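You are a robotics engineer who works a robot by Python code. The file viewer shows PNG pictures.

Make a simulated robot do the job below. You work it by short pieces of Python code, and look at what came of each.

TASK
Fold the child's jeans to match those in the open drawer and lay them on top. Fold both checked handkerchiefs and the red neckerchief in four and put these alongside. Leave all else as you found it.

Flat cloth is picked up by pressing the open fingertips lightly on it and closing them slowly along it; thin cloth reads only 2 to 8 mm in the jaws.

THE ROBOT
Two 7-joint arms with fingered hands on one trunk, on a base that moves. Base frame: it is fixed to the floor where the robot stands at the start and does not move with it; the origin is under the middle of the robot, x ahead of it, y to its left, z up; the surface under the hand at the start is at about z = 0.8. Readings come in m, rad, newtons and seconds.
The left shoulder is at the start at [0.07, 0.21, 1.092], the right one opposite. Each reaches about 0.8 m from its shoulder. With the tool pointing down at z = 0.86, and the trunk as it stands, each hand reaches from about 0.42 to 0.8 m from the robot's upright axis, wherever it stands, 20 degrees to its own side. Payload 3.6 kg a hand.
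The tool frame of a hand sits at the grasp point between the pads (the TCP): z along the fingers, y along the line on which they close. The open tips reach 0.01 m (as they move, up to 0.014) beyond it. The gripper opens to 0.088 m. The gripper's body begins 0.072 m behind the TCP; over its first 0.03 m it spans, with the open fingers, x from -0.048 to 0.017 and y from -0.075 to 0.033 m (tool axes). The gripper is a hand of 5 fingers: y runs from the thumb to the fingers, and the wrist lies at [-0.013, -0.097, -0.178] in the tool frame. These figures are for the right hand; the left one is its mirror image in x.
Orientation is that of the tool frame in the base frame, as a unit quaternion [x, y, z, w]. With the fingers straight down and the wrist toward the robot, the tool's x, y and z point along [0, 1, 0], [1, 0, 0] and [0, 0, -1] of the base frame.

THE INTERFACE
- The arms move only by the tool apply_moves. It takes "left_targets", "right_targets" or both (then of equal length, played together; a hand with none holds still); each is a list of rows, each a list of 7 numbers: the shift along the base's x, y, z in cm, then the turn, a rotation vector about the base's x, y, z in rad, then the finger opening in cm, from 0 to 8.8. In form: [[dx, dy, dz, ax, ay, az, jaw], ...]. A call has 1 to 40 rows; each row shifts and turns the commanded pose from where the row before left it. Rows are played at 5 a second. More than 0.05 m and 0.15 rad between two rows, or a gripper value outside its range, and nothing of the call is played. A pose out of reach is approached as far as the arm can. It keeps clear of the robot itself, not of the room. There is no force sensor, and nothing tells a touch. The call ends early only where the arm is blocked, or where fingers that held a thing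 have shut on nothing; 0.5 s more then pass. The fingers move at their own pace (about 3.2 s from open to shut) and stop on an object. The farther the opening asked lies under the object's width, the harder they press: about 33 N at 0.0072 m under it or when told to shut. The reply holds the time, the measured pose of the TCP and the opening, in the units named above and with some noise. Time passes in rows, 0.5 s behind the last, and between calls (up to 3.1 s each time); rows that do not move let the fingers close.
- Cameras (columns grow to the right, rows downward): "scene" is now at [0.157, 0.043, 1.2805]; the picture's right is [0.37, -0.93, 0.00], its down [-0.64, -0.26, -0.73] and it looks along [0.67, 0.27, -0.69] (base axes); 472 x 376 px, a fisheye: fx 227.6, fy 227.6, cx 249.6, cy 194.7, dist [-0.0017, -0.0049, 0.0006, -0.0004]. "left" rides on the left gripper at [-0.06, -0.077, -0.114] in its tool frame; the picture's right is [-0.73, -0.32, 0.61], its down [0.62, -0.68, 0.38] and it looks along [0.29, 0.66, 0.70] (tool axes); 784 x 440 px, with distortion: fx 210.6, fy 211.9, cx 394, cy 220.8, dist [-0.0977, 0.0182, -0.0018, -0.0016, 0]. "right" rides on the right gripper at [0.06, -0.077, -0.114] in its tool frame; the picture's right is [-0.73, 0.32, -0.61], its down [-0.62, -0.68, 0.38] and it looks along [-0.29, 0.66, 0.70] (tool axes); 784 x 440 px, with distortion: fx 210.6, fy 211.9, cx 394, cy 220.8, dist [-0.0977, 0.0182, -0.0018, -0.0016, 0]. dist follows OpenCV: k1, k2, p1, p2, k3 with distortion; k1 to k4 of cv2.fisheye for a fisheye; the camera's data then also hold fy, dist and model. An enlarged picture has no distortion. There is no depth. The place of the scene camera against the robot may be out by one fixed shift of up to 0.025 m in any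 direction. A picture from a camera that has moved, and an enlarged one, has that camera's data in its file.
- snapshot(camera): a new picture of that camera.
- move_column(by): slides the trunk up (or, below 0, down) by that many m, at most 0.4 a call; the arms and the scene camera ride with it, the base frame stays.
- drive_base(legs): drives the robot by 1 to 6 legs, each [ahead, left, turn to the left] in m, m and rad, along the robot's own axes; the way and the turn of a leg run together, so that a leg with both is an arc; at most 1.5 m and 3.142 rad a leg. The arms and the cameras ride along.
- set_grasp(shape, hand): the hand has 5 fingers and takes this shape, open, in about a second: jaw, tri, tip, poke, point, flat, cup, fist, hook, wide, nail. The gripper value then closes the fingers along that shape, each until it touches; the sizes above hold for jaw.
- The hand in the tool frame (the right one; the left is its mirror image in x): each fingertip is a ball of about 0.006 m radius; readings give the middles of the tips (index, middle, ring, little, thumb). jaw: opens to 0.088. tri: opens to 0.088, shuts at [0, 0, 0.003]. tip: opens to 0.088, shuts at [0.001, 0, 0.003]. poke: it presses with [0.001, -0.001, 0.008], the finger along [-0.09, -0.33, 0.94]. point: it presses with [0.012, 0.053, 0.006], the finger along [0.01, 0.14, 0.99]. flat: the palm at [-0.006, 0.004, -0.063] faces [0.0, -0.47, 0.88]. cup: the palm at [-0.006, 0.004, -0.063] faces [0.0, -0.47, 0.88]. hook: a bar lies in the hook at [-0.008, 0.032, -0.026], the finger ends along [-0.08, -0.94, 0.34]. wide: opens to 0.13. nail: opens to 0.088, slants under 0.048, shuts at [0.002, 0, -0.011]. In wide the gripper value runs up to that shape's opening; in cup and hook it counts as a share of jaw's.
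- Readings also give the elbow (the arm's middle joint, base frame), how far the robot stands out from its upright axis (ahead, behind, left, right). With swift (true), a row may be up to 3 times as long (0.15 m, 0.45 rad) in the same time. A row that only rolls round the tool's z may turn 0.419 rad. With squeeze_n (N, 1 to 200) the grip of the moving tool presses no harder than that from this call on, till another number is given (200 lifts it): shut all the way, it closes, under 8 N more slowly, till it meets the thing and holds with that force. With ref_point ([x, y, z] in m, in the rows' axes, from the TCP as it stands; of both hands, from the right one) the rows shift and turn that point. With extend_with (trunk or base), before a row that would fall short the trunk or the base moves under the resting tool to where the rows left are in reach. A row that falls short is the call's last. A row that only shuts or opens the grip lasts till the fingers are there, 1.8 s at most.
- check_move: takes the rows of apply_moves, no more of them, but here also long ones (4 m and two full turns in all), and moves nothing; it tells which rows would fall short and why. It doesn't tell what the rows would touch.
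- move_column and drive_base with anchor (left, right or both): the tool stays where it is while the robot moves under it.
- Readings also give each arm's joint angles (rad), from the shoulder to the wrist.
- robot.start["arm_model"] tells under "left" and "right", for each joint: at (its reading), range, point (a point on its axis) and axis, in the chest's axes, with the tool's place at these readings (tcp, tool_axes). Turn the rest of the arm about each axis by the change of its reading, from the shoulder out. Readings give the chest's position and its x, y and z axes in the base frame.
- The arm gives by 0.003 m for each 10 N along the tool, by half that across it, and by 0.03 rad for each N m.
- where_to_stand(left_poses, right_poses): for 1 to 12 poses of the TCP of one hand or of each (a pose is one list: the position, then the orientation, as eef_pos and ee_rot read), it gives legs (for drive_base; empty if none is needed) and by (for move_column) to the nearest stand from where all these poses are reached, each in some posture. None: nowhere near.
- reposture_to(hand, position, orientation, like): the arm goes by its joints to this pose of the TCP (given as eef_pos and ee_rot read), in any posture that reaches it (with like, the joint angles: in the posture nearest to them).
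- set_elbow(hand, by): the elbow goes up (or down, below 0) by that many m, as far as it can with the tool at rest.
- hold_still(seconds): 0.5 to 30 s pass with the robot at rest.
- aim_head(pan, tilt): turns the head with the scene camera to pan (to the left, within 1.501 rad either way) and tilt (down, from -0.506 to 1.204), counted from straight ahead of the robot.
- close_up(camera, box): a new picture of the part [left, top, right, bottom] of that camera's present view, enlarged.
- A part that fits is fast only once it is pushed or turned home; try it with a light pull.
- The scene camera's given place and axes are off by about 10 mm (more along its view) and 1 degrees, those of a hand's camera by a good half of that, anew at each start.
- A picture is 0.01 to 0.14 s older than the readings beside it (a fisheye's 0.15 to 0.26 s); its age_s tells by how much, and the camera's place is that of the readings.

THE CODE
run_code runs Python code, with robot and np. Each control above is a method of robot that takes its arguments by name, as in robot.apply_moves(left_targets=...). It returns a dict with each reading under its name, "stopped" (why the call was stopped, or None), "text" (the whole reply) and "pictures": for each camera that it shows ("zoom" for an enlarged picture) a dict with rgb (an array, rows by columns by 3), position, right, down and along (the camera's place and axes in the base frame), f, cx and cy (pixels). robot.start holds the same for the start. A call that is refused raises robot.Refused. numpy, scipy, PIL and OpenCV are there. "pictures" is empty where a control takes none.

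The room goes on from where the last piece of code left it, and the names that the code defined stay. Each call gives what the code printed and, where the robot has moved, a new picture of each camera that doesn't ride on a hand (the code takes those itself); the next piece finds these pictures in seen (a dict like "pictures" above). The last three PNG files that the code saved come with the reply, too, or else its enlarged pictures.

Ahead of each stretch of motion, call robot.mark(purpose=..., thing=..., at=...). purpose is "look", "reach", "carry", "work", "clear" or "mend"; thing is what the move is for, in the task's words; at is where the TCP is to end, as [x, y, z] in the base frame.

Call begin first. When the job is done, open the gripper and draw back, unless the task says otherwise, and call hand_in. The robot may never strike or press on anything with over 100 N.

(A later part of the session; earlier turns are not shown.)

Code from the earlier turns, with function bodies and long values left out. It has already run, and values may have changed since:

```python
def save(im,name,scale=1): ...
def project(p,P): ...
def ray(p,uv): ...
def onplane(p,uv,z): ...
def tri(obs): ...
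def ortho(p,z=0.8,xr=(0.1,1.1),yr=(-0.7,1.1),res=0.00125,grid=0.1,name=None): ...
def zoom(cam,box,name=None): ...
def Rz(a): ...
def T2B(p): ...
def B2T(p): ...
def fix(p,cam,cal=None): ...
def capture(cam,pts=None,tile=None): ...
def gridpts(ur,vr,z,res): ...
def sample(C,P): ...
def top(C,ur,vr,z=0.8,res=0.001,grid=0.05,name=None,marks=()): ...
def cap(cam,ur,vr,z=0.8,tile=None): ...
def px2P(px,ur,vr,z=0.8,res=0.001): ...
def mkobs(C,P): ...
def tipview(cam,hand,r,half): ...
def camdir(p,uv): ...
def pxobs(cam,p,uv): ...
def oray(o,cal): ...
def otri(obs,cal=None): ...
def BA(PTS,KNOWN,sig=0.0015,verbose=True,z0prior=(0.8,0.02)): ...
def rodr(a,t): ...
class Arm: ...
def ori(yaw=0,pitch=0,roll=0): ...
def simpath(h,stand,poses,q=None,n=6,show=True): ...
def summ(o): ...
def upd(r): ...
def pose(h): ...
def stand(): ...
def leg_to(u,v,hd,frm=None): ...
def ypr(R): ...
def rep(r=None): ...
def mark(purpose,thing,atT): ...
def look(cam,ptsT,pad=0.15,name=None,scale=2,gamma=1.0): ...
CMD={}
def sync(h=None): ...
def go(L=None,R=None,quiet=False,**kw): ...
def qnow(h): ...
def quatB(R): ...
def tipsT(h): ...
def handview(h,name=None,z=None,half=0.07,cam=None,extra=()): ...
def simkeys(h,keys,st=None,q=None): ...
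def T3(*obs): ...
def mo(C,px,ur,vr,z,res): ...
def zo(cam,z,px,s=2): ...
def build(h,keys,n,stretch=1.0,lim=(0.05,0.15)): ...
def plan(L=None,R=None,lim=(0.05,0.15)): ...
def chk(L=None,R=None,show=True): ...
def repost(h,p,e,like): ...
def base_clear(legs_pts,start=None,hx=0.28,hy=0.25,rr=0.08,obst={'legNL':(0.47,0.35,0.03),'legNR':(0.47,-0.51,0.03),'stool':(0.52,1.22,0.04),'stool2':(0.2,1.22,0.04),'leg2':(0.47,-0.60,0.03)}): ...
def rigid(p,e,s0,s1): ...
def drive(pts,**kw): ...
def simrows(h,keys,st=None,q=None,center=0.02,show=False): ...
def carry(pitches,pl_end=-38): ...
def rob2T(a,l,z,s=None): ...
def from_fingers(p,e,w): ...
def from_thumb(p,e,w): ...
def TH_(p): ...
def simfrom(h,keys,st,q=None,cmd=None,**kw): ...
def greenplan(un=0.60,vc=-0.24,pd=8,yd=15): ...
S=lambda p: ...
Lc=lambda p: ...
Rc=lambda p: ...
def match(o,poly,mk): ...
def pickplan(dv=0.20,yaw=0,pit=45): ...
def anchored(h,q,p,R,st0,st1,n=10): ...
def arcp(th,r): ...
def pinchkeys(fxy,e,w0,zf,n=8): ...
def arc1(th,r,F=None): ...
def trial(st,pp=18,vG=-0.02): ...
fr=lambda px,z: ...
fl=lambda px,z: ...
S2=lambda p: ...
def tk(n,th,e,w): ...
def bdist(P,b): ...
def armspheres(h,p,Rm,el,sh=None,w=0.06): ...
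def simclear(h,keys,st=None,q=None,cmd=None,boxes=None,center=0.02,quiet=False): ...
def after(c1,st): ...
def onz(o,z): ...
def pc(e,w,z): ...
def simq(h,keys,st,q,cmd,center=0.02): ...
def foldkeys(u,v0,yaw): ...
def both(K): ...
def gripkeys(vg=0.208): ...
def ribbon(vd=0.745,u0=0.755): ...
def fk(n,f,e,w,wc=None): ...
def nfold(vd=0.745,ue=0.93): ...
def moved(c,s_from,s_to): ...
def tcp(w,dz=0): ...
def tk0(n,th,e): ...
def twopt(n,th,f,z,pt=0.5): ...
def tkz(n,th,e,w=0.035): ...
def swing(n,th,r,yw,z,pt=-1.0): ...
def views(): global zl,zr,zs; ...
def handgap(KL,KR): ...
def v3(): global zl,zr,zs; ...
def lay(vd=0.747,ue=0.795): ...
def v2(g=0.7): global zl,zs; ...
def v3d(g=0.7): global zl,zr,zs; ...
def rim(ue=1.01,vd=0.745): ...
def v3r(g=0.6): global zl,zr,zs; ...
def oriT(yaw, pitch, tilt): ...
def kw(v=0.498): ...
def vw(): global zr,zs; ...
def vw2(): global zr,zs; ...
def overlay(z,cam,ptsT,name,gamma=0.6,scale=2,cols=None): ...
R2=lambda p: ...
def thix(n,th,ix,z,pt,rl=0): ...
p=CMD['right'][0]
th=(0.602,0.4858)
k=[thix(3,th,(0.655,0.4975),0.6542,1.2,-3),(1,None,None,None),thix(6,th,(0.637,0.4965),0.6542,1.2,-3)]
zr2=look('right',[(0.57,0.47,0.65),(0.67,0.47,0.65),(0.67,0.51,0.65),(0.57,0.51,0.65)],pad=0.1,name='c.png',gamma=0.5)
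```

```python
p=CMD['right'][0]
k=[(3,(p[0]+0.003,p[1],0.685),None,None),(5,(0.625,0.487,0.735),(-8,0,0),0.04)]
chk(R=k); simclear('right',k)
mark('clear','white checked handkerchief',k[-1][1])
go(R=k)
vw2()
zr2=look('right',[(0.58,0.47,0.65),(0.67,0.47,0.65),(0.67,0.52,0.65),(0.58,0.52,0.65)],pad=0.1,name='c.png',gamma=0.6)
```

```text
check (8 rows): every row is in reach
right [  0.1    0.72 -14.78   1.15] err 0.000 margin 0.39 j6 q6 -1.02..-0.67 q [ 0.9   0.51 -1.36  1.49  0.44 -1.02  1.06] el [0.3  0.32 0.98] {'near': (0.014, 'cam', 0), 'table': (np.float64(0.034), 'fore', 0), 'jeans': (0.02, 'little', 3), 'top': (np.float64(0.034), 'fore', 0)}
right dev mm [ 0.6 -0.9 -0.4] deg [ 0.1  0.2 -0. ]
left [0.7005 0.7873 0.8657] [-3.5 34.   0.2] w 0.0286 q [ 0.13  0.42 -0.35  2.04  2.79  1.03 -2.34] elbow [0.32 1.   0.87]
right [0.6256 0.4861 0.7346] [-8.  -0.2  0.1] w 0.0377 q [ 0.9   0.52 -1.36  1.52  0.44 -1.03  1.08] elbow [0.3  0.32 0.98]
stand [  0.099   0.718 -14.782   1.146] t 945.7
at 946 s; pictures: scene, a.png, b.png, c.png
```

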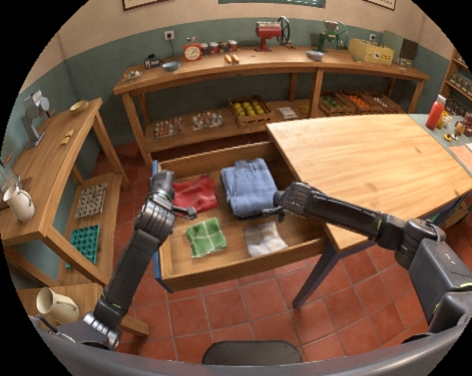

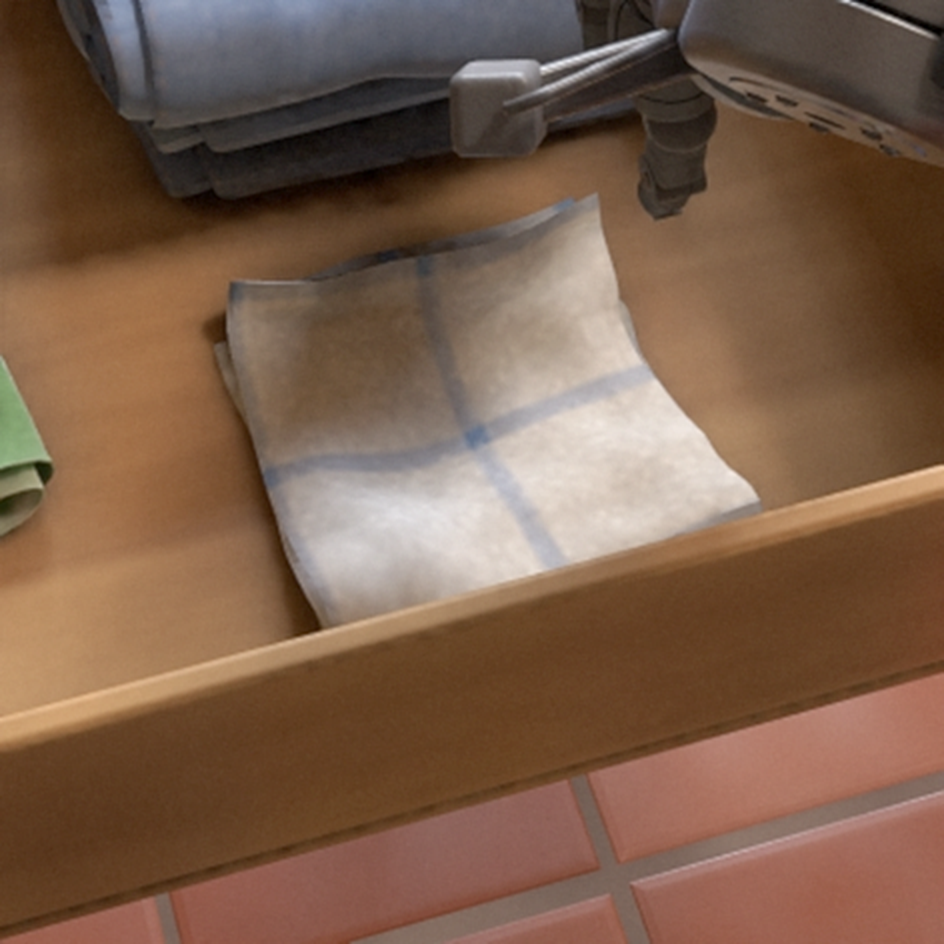

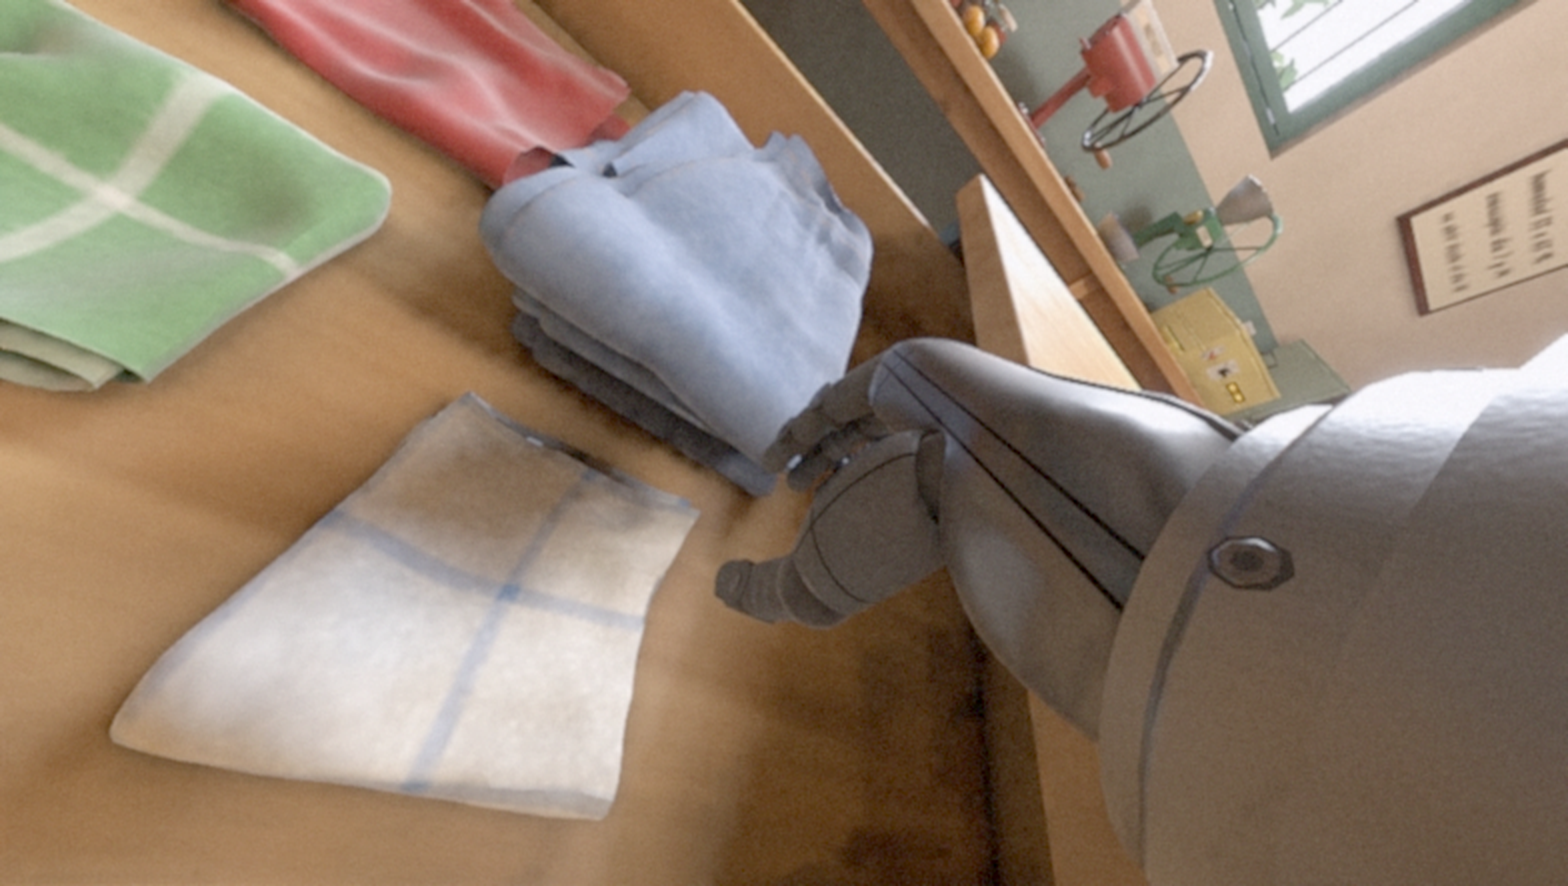

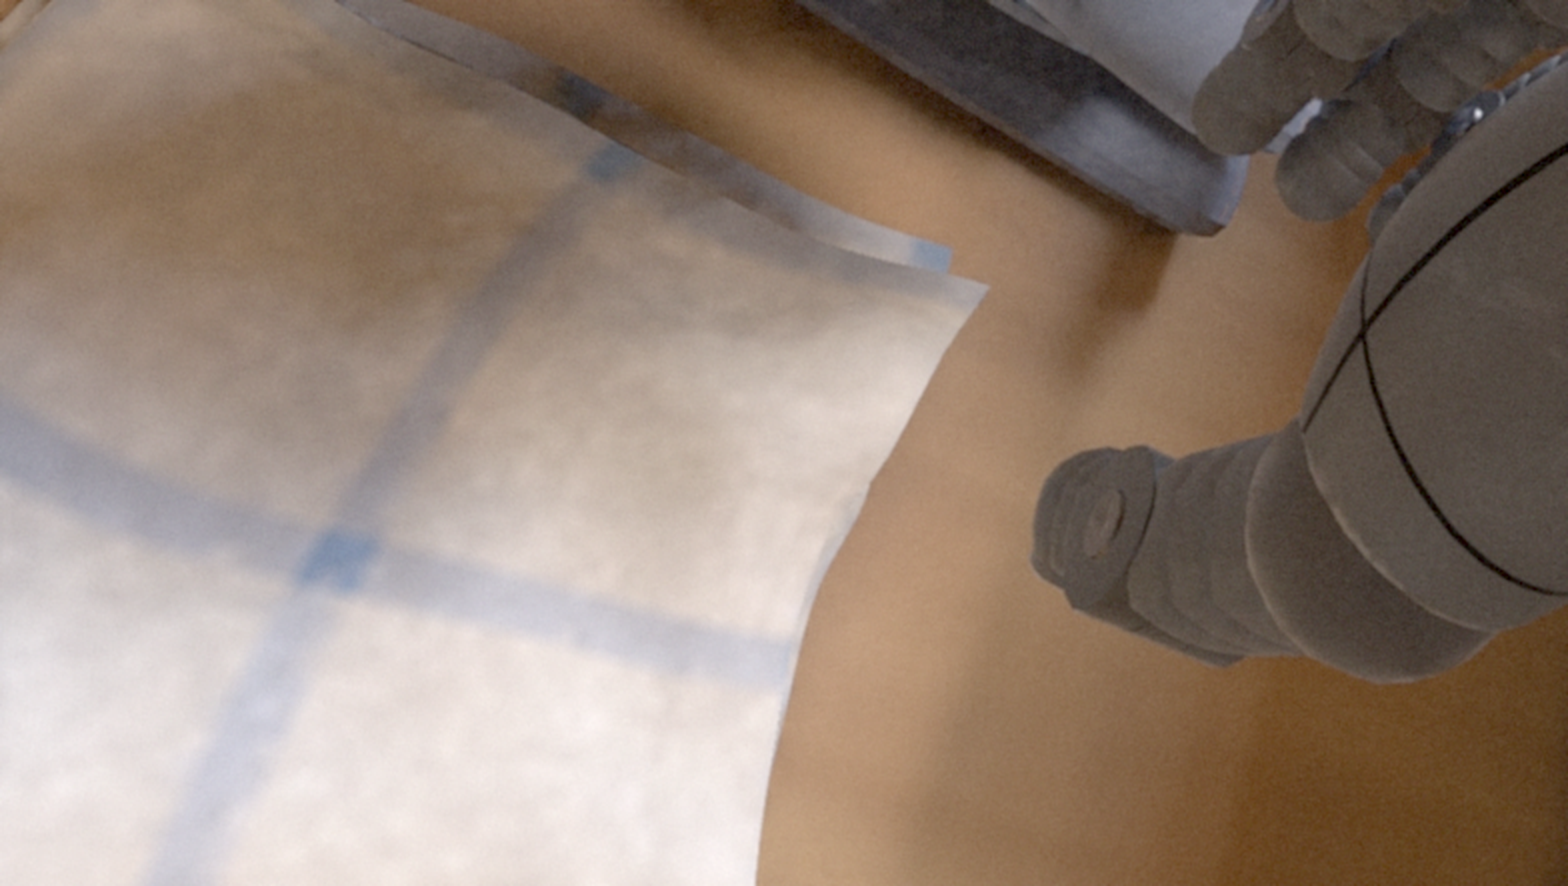

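```python
print('C',onz(R2((951,249)),0.648),T3(S((574,198)),R2((951,249))))
print('B',onz(R2((990,287)),0.65),T3(S((598,193)),R2((990,287))))
print('D?',onz(R2((869,482)),0.647),onz(R2((830,565)),0.647),onz(S((620,298)),0.647),onz(S((633,325)),0.647))
print('upper spine end',T3(S((231,282)),Rc((470,392))),'lower spine end',onz(S((214,344)),0.65))
print('fold right',onz(Rc((603,818)),0.657),'left',onz(Rc((110,738)),0.657))
zr3=look('right',[(0.60,0.48,0.65),(0.665,0.48,0.65),(0.665,0.495,0.65),(0.60,0.495,0.65)],pad=0.1,name='c.png',gamma=0.9)
zs=look('scene',[(0.49,0.39,0.75),(0.98,0.39,0.75),(0.98,0.87,0.75),(0.49,0.87,0.75),(0.49,0.39,0.64)],pad=0.03,name='a.png',gamma=0.85)
```

```text
C [0.656 0.489 0.648] (array([0.646, 0.495, 0.668]), array([0.1, 0.1]))
B [0.652 0.481 0.65 ] (array([0.637, 0.492, 0.682]), array([0.1, 0.1]))
D? [0.616 0.486 0.647] [0.604 0.487 0.647] [0.621 0.487 0.647] [0.612 0.487 0.647]
upper spine end (array([0.647, 0.6  , 0.663]), array([1.6, 1.6])) lower spine end [0.637 0.609 0.65 ]
fold right [0.526 0.475 0.657] left [0.526 0.601 0.657]
at 946 s; pictures: c.png, a.png
```

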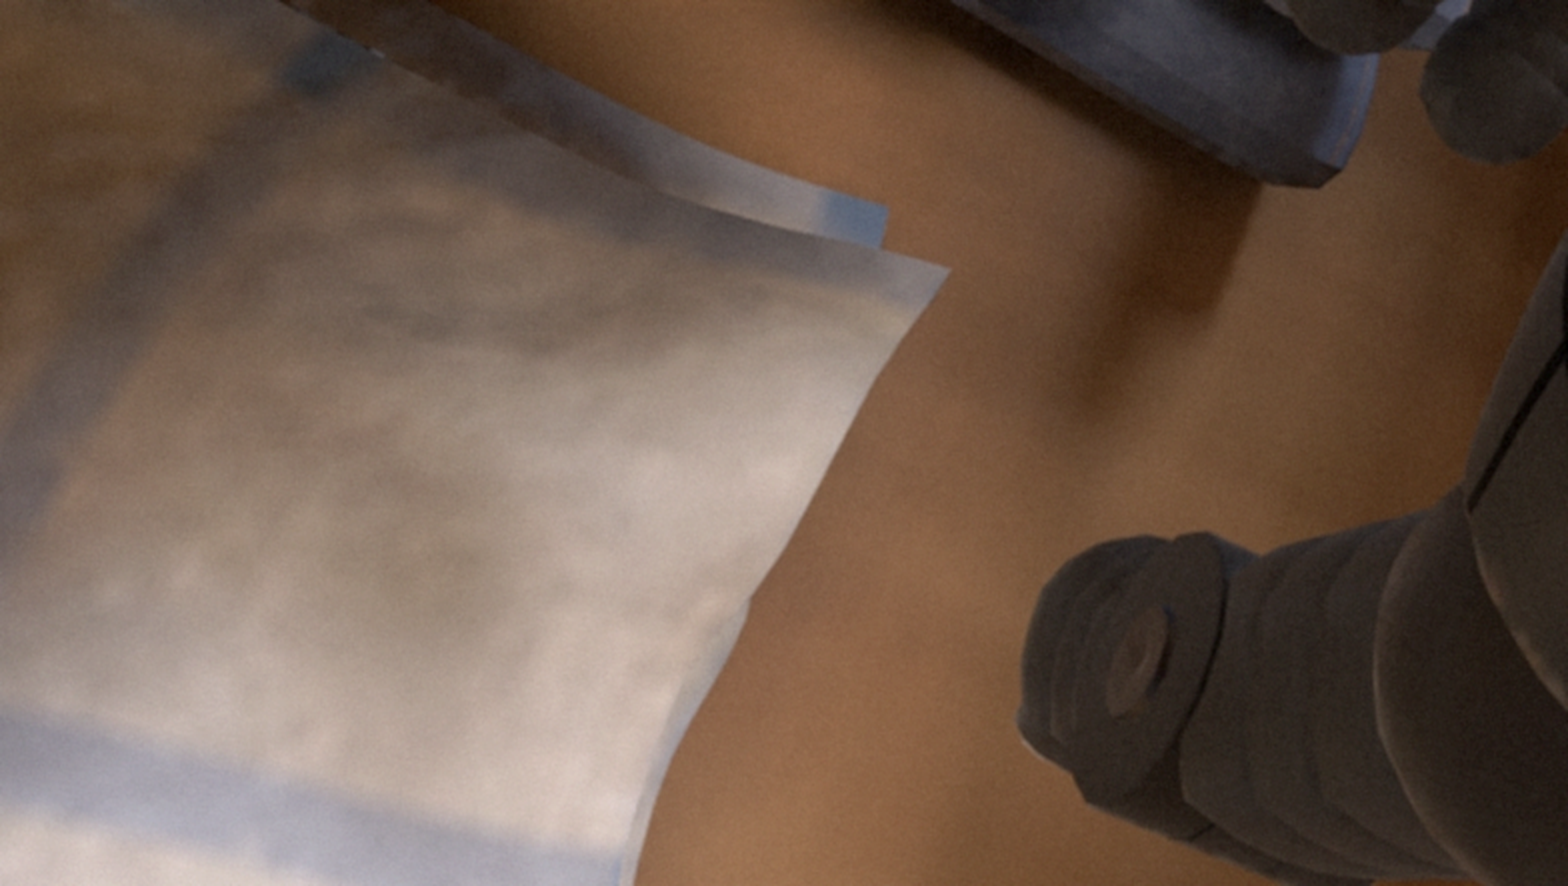

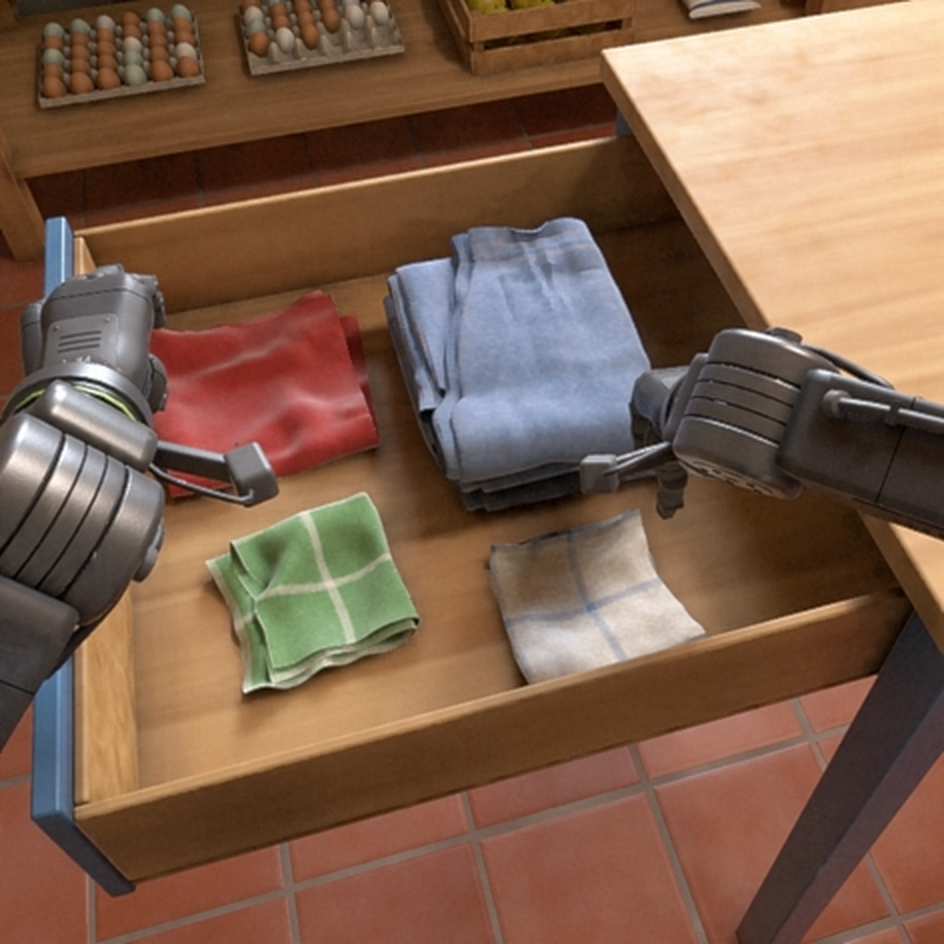

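```python
oC1,oB1=R2((951,249)),R2((990,287)); oSp1=Rc((470,392))
k=[(5,(0.60,0.475,0.84),(-8,10,0),0.06),(5,(0.56,0.44,0.92),(-8,22,0),0.088)]
chk(R=k); simclear('right',k)
mark('clear','white checked handkerchief',k[-1][1])
go(R=k)
zr=look('right',[(0.52,0.47,0.65),(0.67,0.47,0.65),(0.67,0.62,0.65),(0.52,0.62,0.65)],name='b.png',gamma=0.8,pad=0.1)
zs=look('scene',[(0.50,0.46,0.65),(0.68,0.46,0.65),(0.68,0.64,0.65),(0.50,0.64,0.65)],name='a.png',gamma=0.8,pad=0.05)
```

```text
check (10 rows): every row is in reach
right [  0.1    0.72 -14.78   1.15] err 0.000 margin 0.20 j6 q6 -1.21..-1.05 q [ 0.99  0.96 -1.28  2.24  0.24 -1.2   1.27] el [0.22 0.22 1.04] {'table': (0.04, 'little', 1), 'jeans': (0.058, 'little', 0), 'top': (0.04, 'little', 1)}
right dev mm [ 0.4 -1.5 -0.5] deg [-0.   0.1 -0.1]
left [0.7003 0.7869 0.8658] [-3.5 34.   0.2] w 0.0286 q [ 0.14  0.42 -0.35  2.04  2.79  1.03 -2.34] elbow [0.32 1.   0.87]
right [0.5604 0.4385 0.9195] [-8.1 21.9 -0. ] w 0.0822 q [ 0.95  0.96 -1.23  2.26  0.24 -1.22  1.25] elbow [0.21 0.23 1.04]
stand [  0.099   0.718 -14.782   1.145] t 948.1
at 948 s; pictures: scene, b.png, a.png
```

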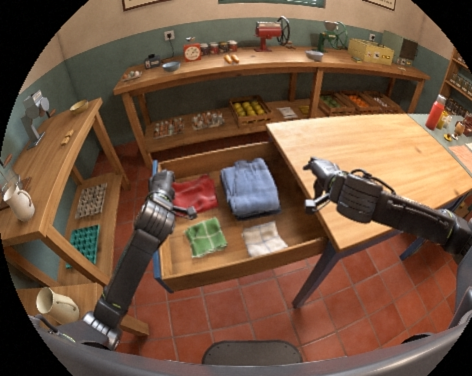

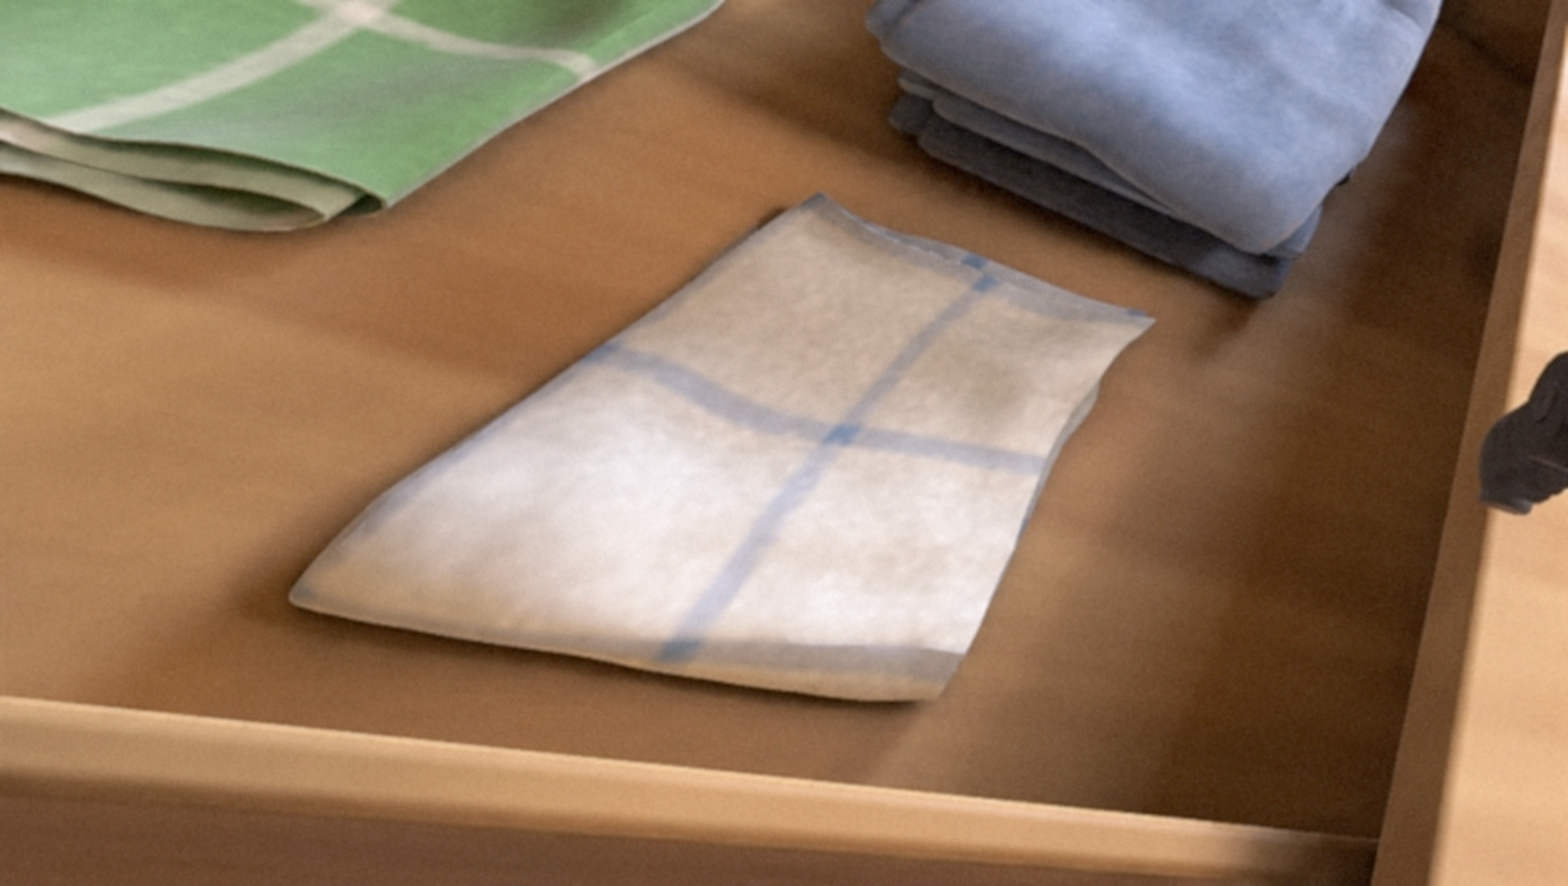

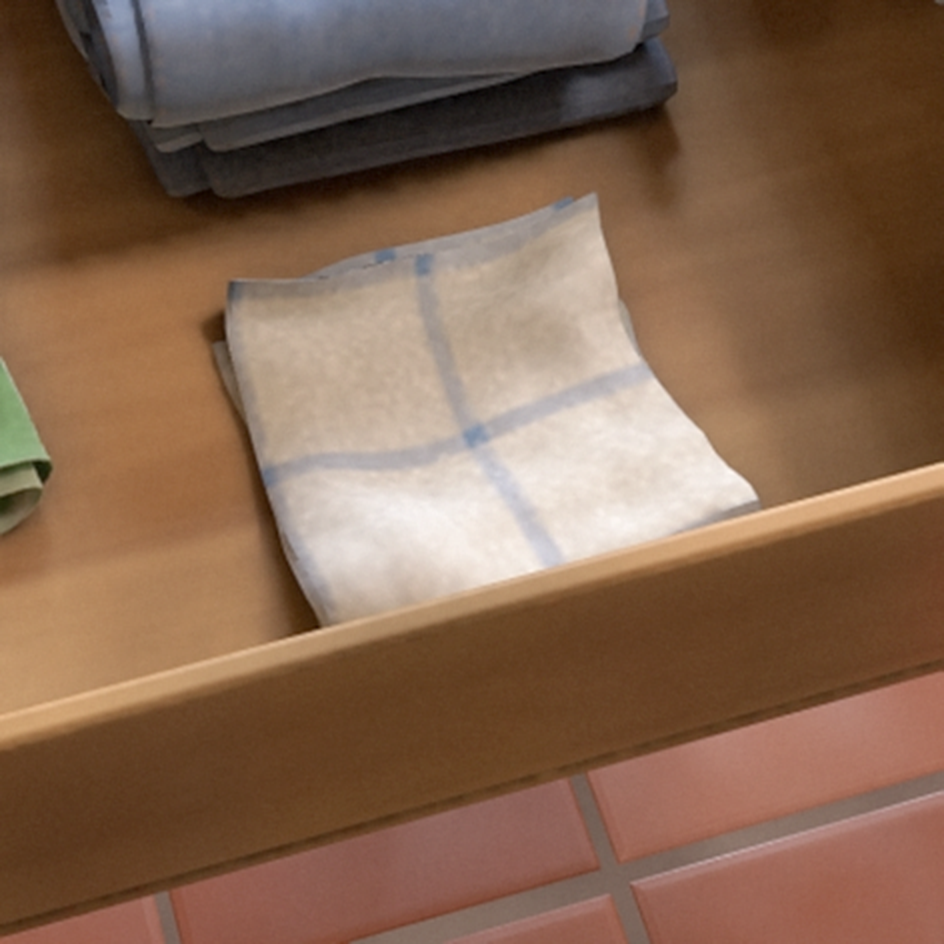

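```python
print('B',T3(oB1,Rc((1156,320)),S((597,192))))
print('C',T3(oC1,Rc((1143,312)),S((573,198))))
print('spine',T3(oSp1,Rc((820,193)),S((230,281))))
print('X1',T3(Rc((843,434)),S((475,436))))
print('lower',onz(Rc((1101,381)),0.647),onz(Rc((1096,405)),0.647),onz(S((620,298)),0.647))
print('fold',onz(Rc((940,697)),0.657),onz(Rc((289,598)),0.66))
zr4=look('right',[(0.60,0.475,0.65),(0.665,0.475,0.65),(0.665,0.50,0.65),(0.60,0.50,0.65)],pad=0.1,name='c.png',gamma=0.9)
```

```text
B (array([0.648, 0.485, 0.663]), array([1.3, 0.9, 1.7]))
C (array([0.655, 0.49 , 0.652]), array([0.8, 0.5, 1. ]))
spine (array([0.647, 0.6  , 0.662]), array([1.3, 0.7, 2. ]))
X1 (array([0.586, 0.544, 0.65 ]), array([1.2, 1.2]))
lower [0.626 0.488 0.647] [0.617 0.485 0.647] [0.621 0.487 0.647]
fold [0.528 0.477 0.657] [0.526 0.6   0.66 ]
at 948 s; pictures: c.png
```

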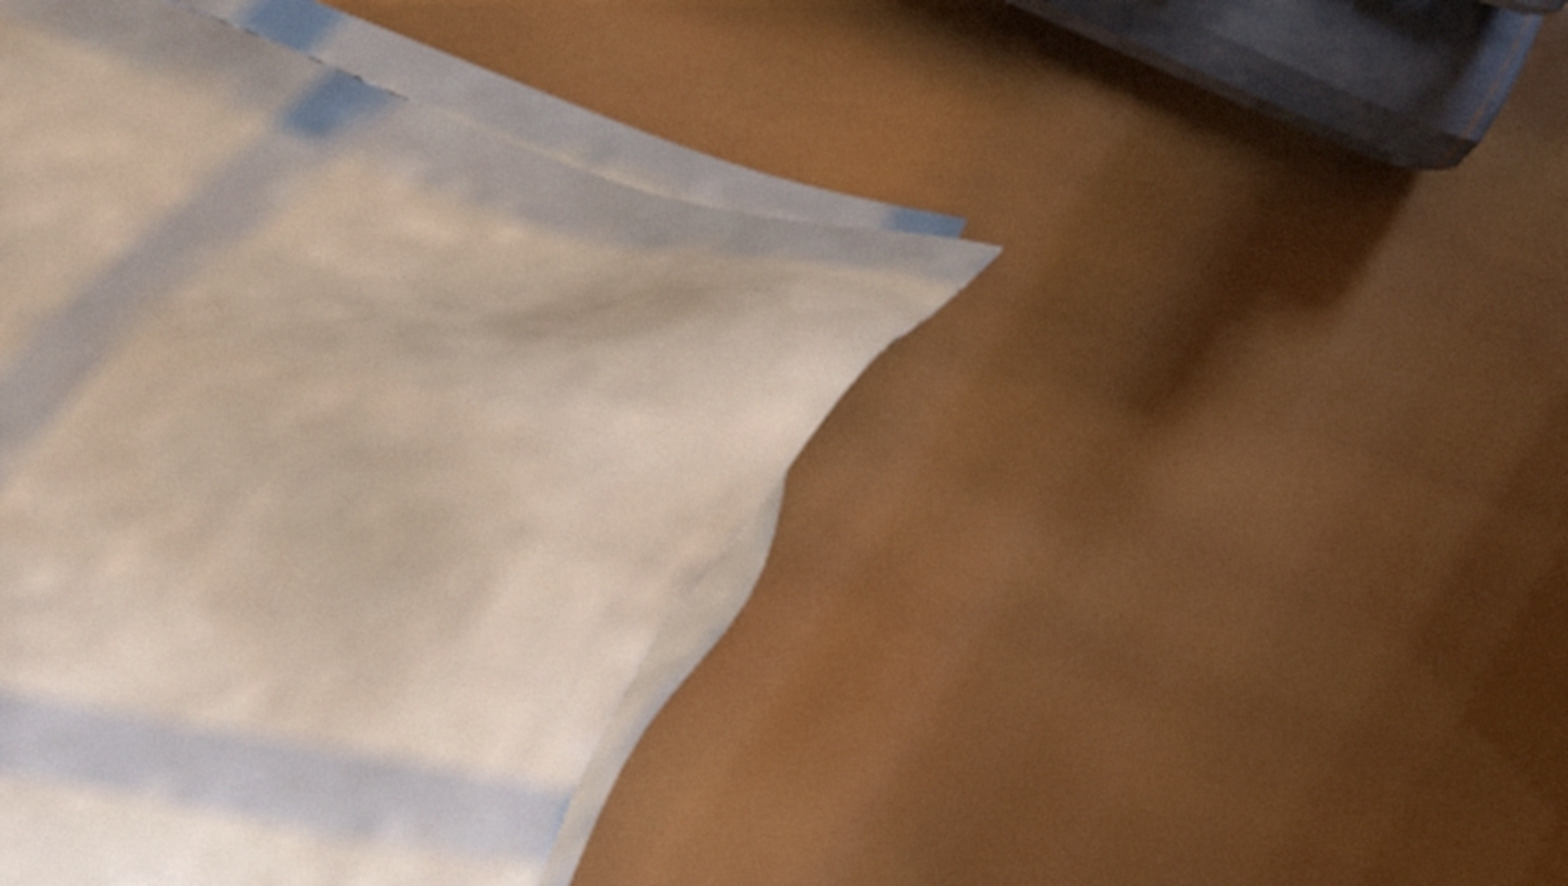

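```python
for k in ([(9,(0.63,0.83,0.95),(0,55,0),0.088)],[(9,(0.64,0.85,0.94),(5,50,0),0.088)]):
    chk(L=k); simclear('left',k)
```

```text
check (9 rows): every row is in reach
left [  0.1    0.72 -14.78   1.15] err 0.000 margin 0.09 j5 q6 0.91..1.01 q [-0.16  0.48 -0.27  2.37  2.37  0.91 -2.12] el [0.24 1.04 0.87] {}
check (9 rows): every row is in reach
left [  0.1    0.72 -14.78   1.15] err 0.000 margin 0.09 j5 q6 1.02..1.03 q [-0.12  0.47 -0.24  2.35  2.45  1.02 -2.18] el [0.25 1.03 0.87] {}
at 948 s; pictures: scene
```

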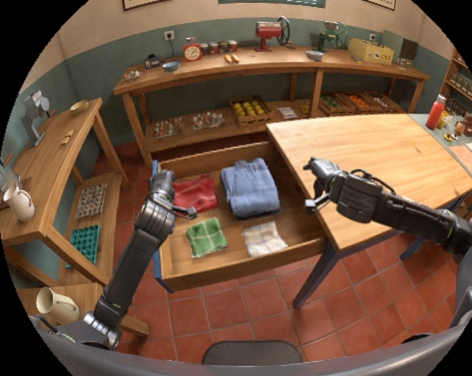

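```python
k=[(10,(0.64,0.87,0.94),(5,50,0),0.088)]
ok=chk(L=k); simclear('left',k)
if ok:
    mark('clear','red neckerchief',k[-1][1])
    go(L=k)
zs=look('scene',[(0.49,0.39,0.75),(0.98,0.39,0.75),(0.98,0.87,0.75),(0.49,0.87,0.75),(0.49,0.39,0.64)],pad=0.03,name='a.png',gamma=0.85)
zl=look('left',[(0.58,0.44,0.65),(0.97,0.44,0.7),(0.97,0.86,0.65),(0.58,0.86,0.65)],pad=0.05,name='b.png',gamma=0.85)
zr=look('right',[(0.58,0.44,0.65),(0.97,0.44,0.7),(0.97,0.86,0.65),(0.58,0.86,0.65)],pad=0.05,name='c.png',gamma=0.85)
```

```text
check (10 rows): every row is in reach
left [  0.1    0.72 -14.78   1.15] err 0.000 margin 0.08 j5 q6 0.99..1.02 q [-0.17  0.53 -0.18  2.36  2.49  0.99 -2.15] el [0.24 1.05 0.88] {}
left dev mm [-1.  -1.1  0.5] deg [ 0.1  0.  -0.1]
left [0.639  0.8689 0.9405] [ 4.8 50.   0.1] w 0.0822 q [-0.19  0.5  -0.16  2.39  2.49  0.98 -2.18] elbow [0.24 1.05 0.87]
right [0.5604 0.4388 0.9195] [-8.1 21.9 -0. ] w 0.0822 q [ 0.95  0.96 -1.23  2.26  0.24 -1.22  1.25] elbow [0.21 0.23 1.04]
stand [  0.099   0.718 -14.782   1.145] t 951.5
at 951 s; pictures: scene, a.png, b.png, c.png
```

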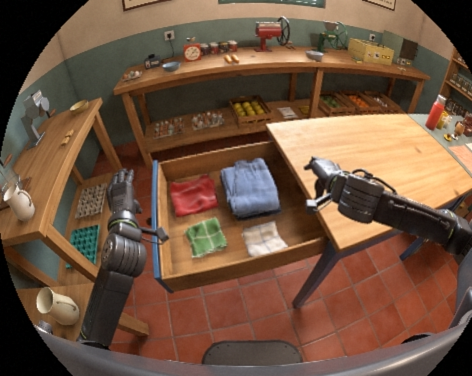

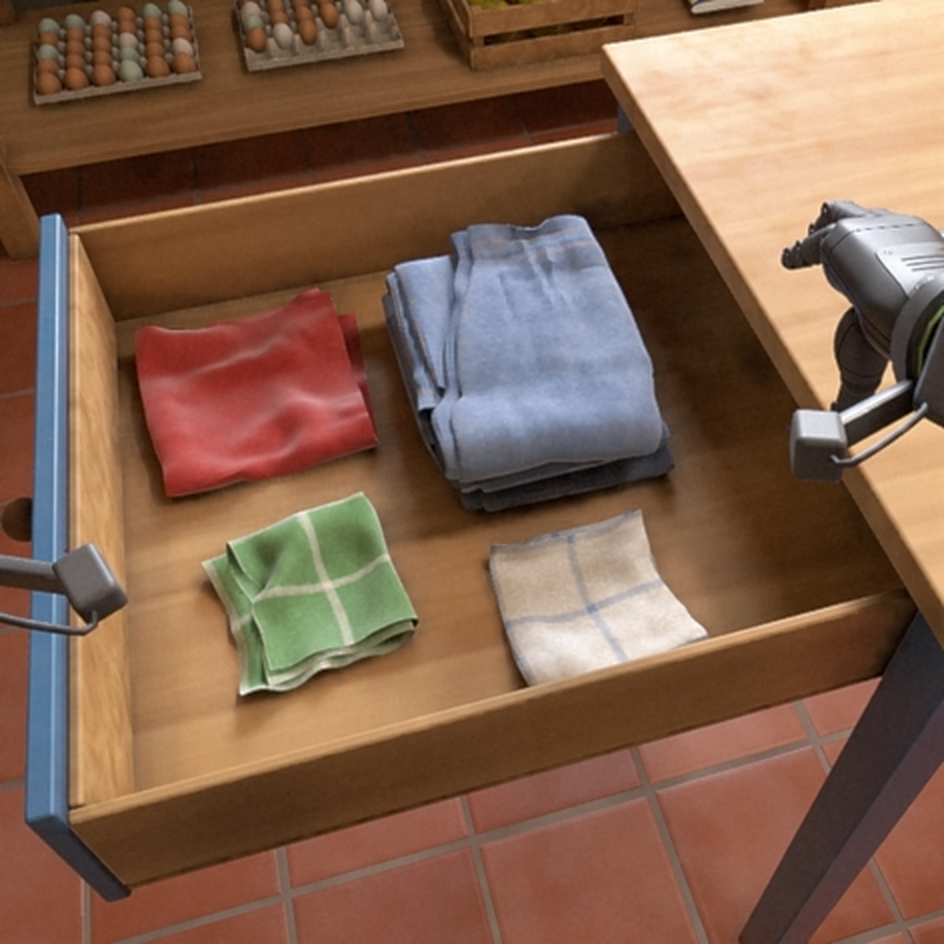

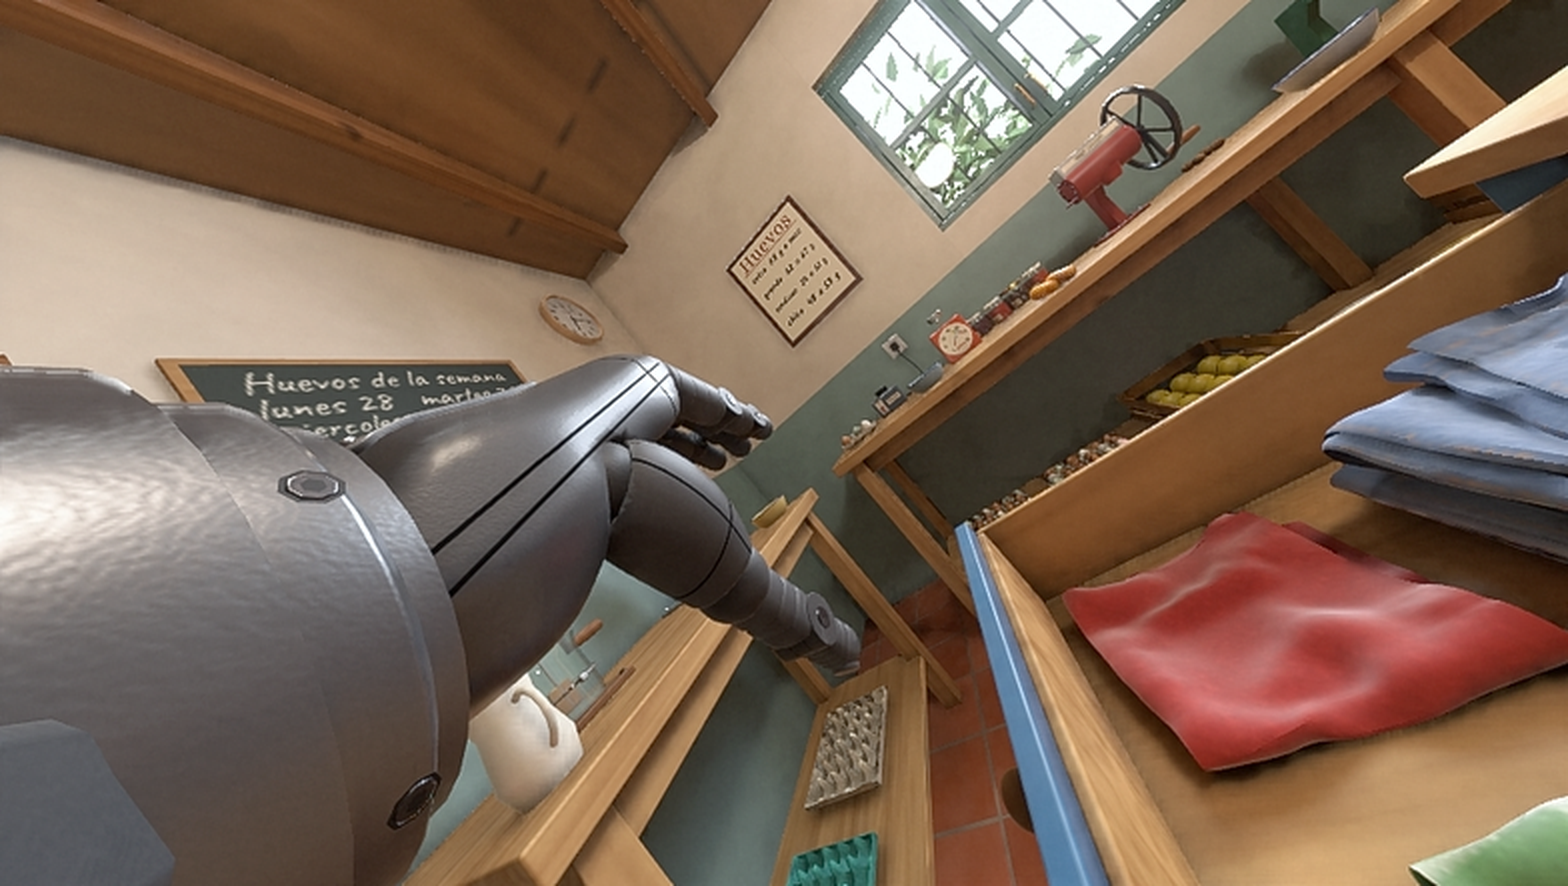

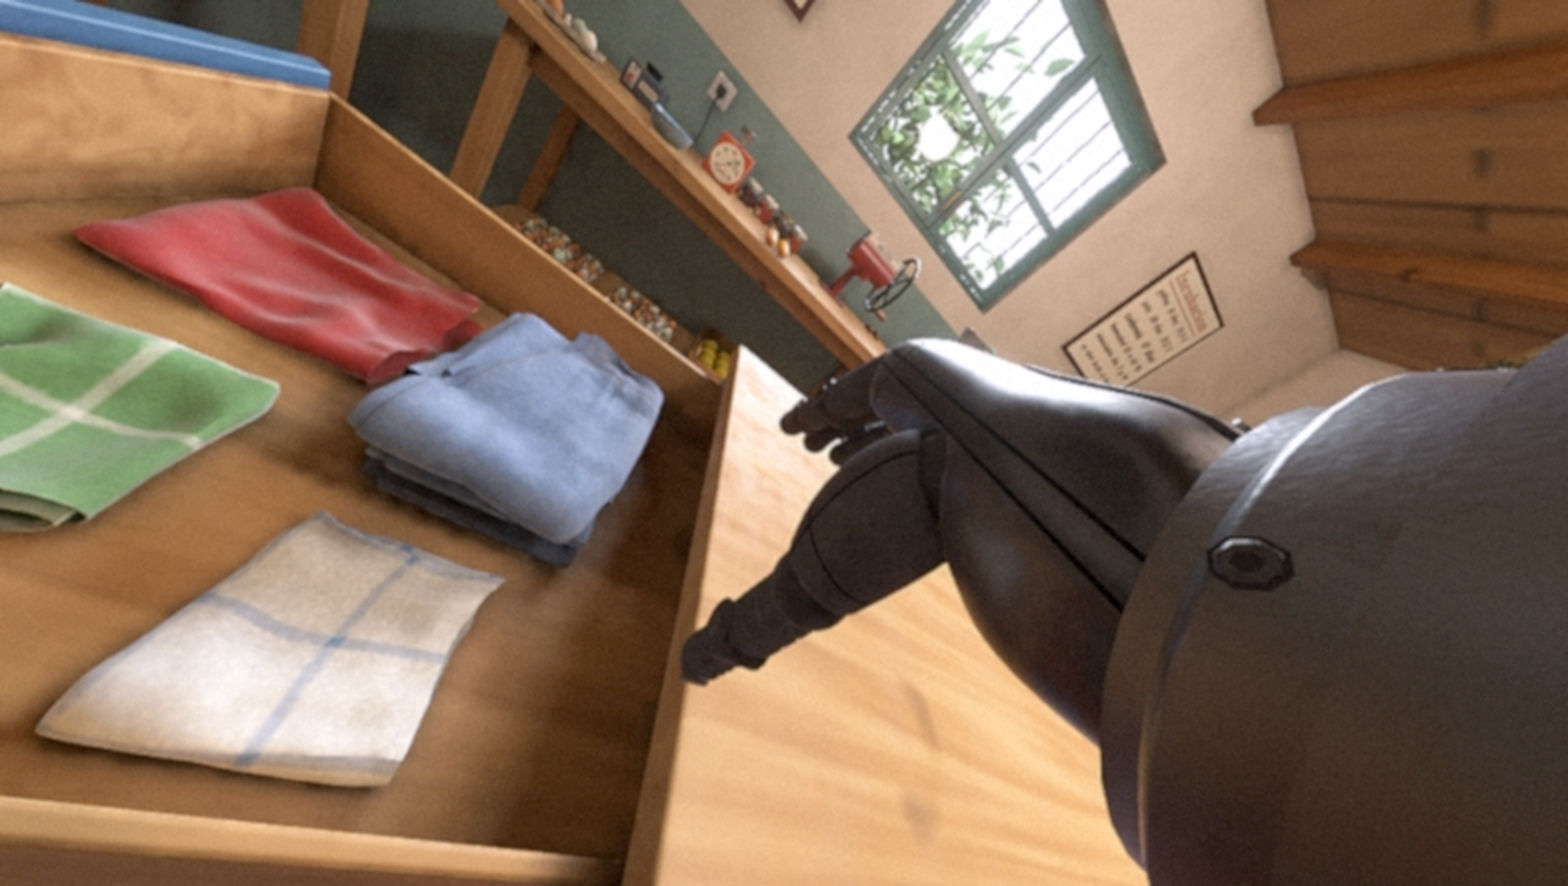

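```python
zs=look('scene',[(0.57,0.65,0.65),(0.74,0.65,0.65),(0.74,0.83,0.65),(0.57,0.83,0.65)],pad=0.08,name='a.png',gamma=0.85)
zj=look('scene',[(0.68,0.44,0.65),(0.93,0.44,0.72),(0.93,0.64,0.72),(0.68,0.64,0.65)],pad=0.08,name='b.png',gamma=0.85)
zq=look('scene',[(0.75,0.64,0.65),(0.96,0.64,0.65),(0.96,0.84,0.65),(0.75,0.84,0.65)],pad=0.08,name='c.png',gamma=0.85)
```

```text
at 951 s; pictures: a.png, b.png, c.png
```

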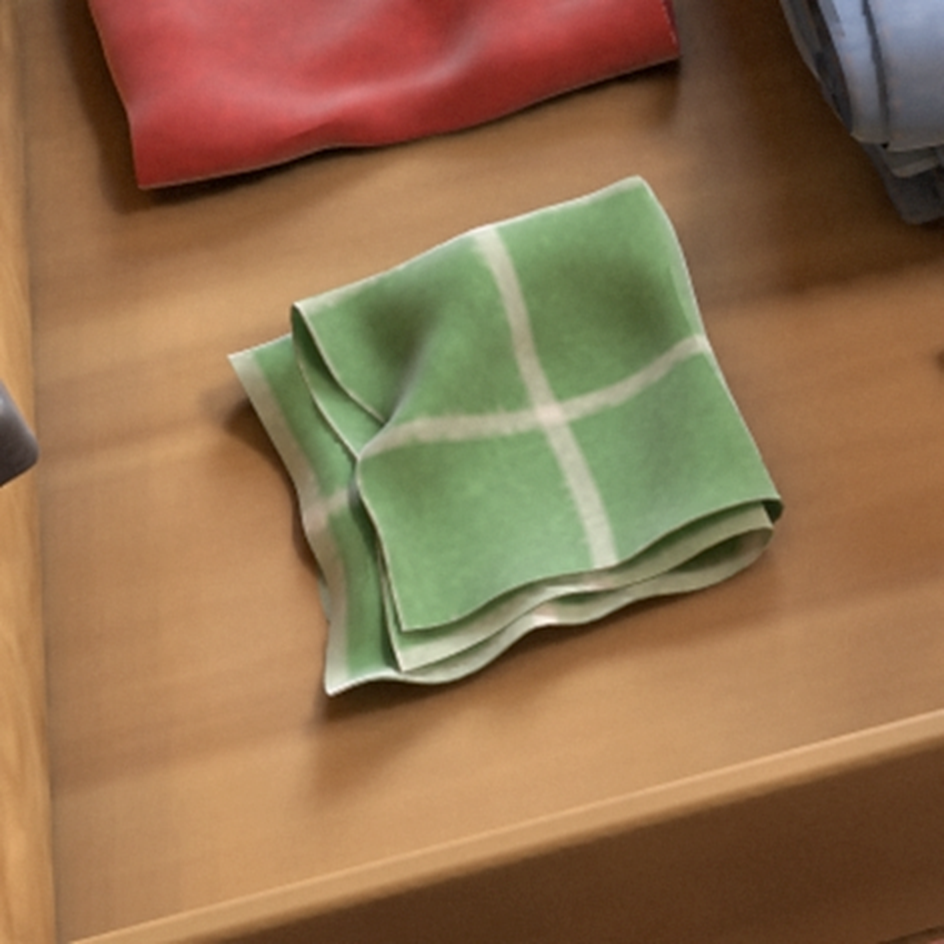

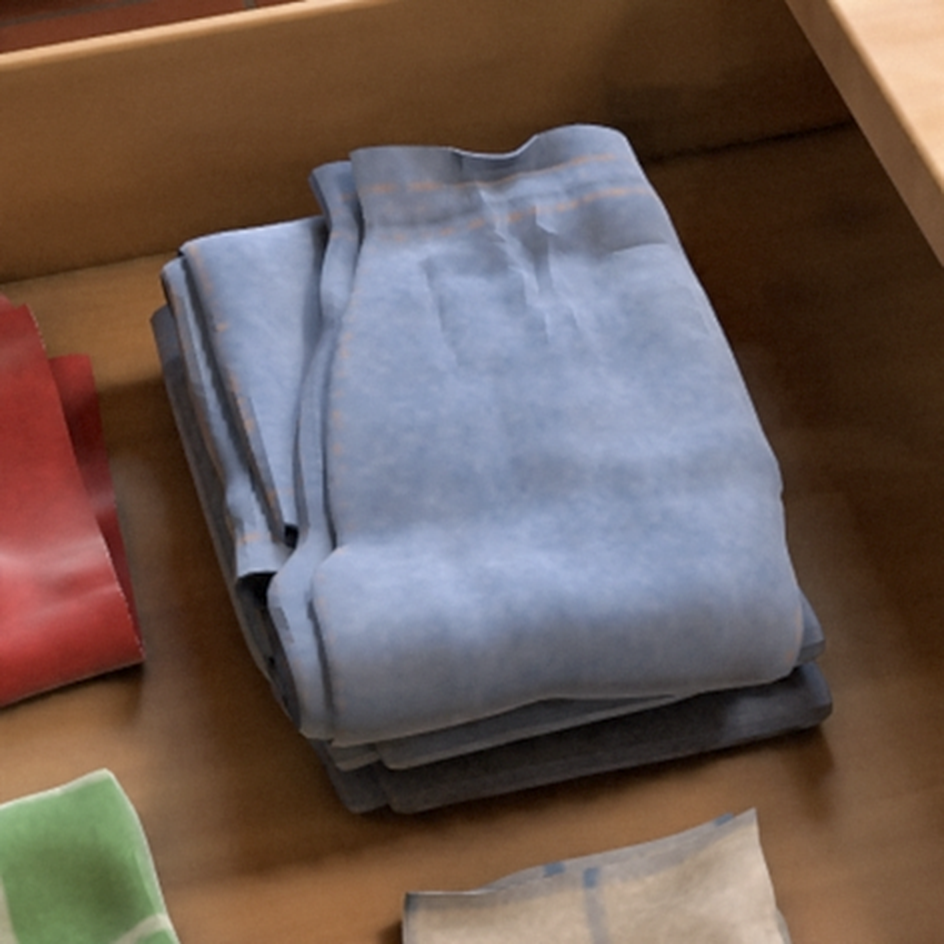

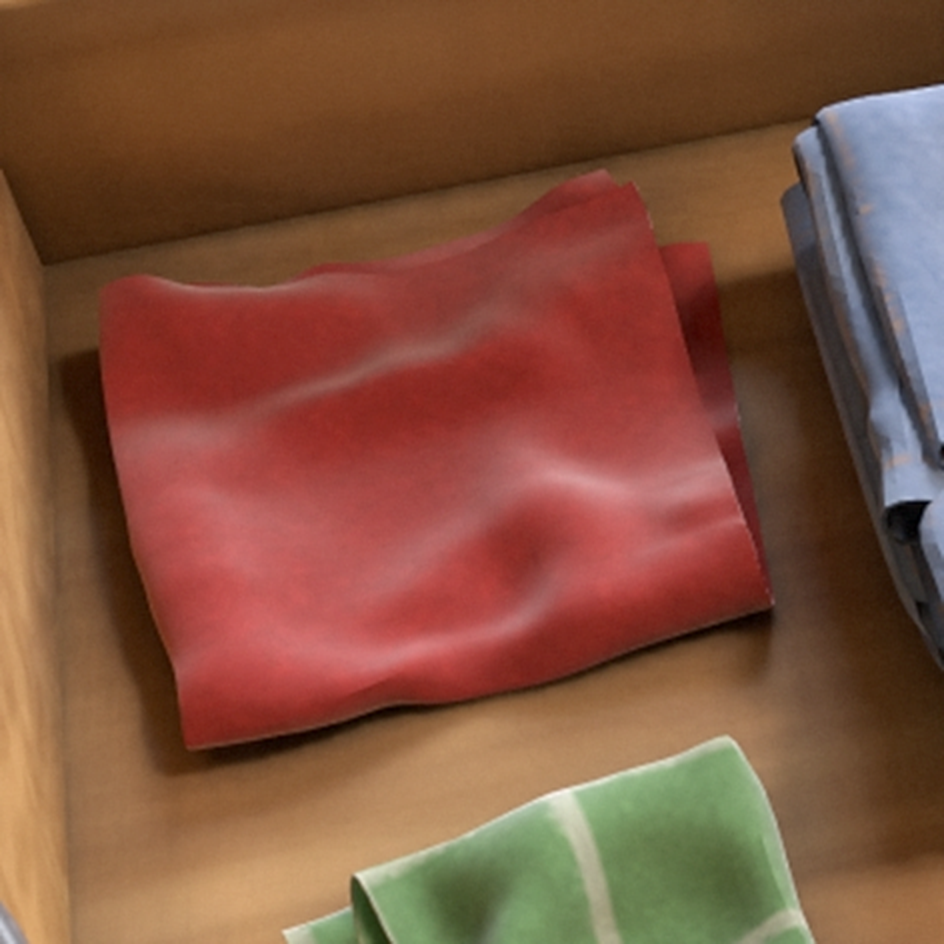

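Request:
hand_in()

```text
Handed in.
```

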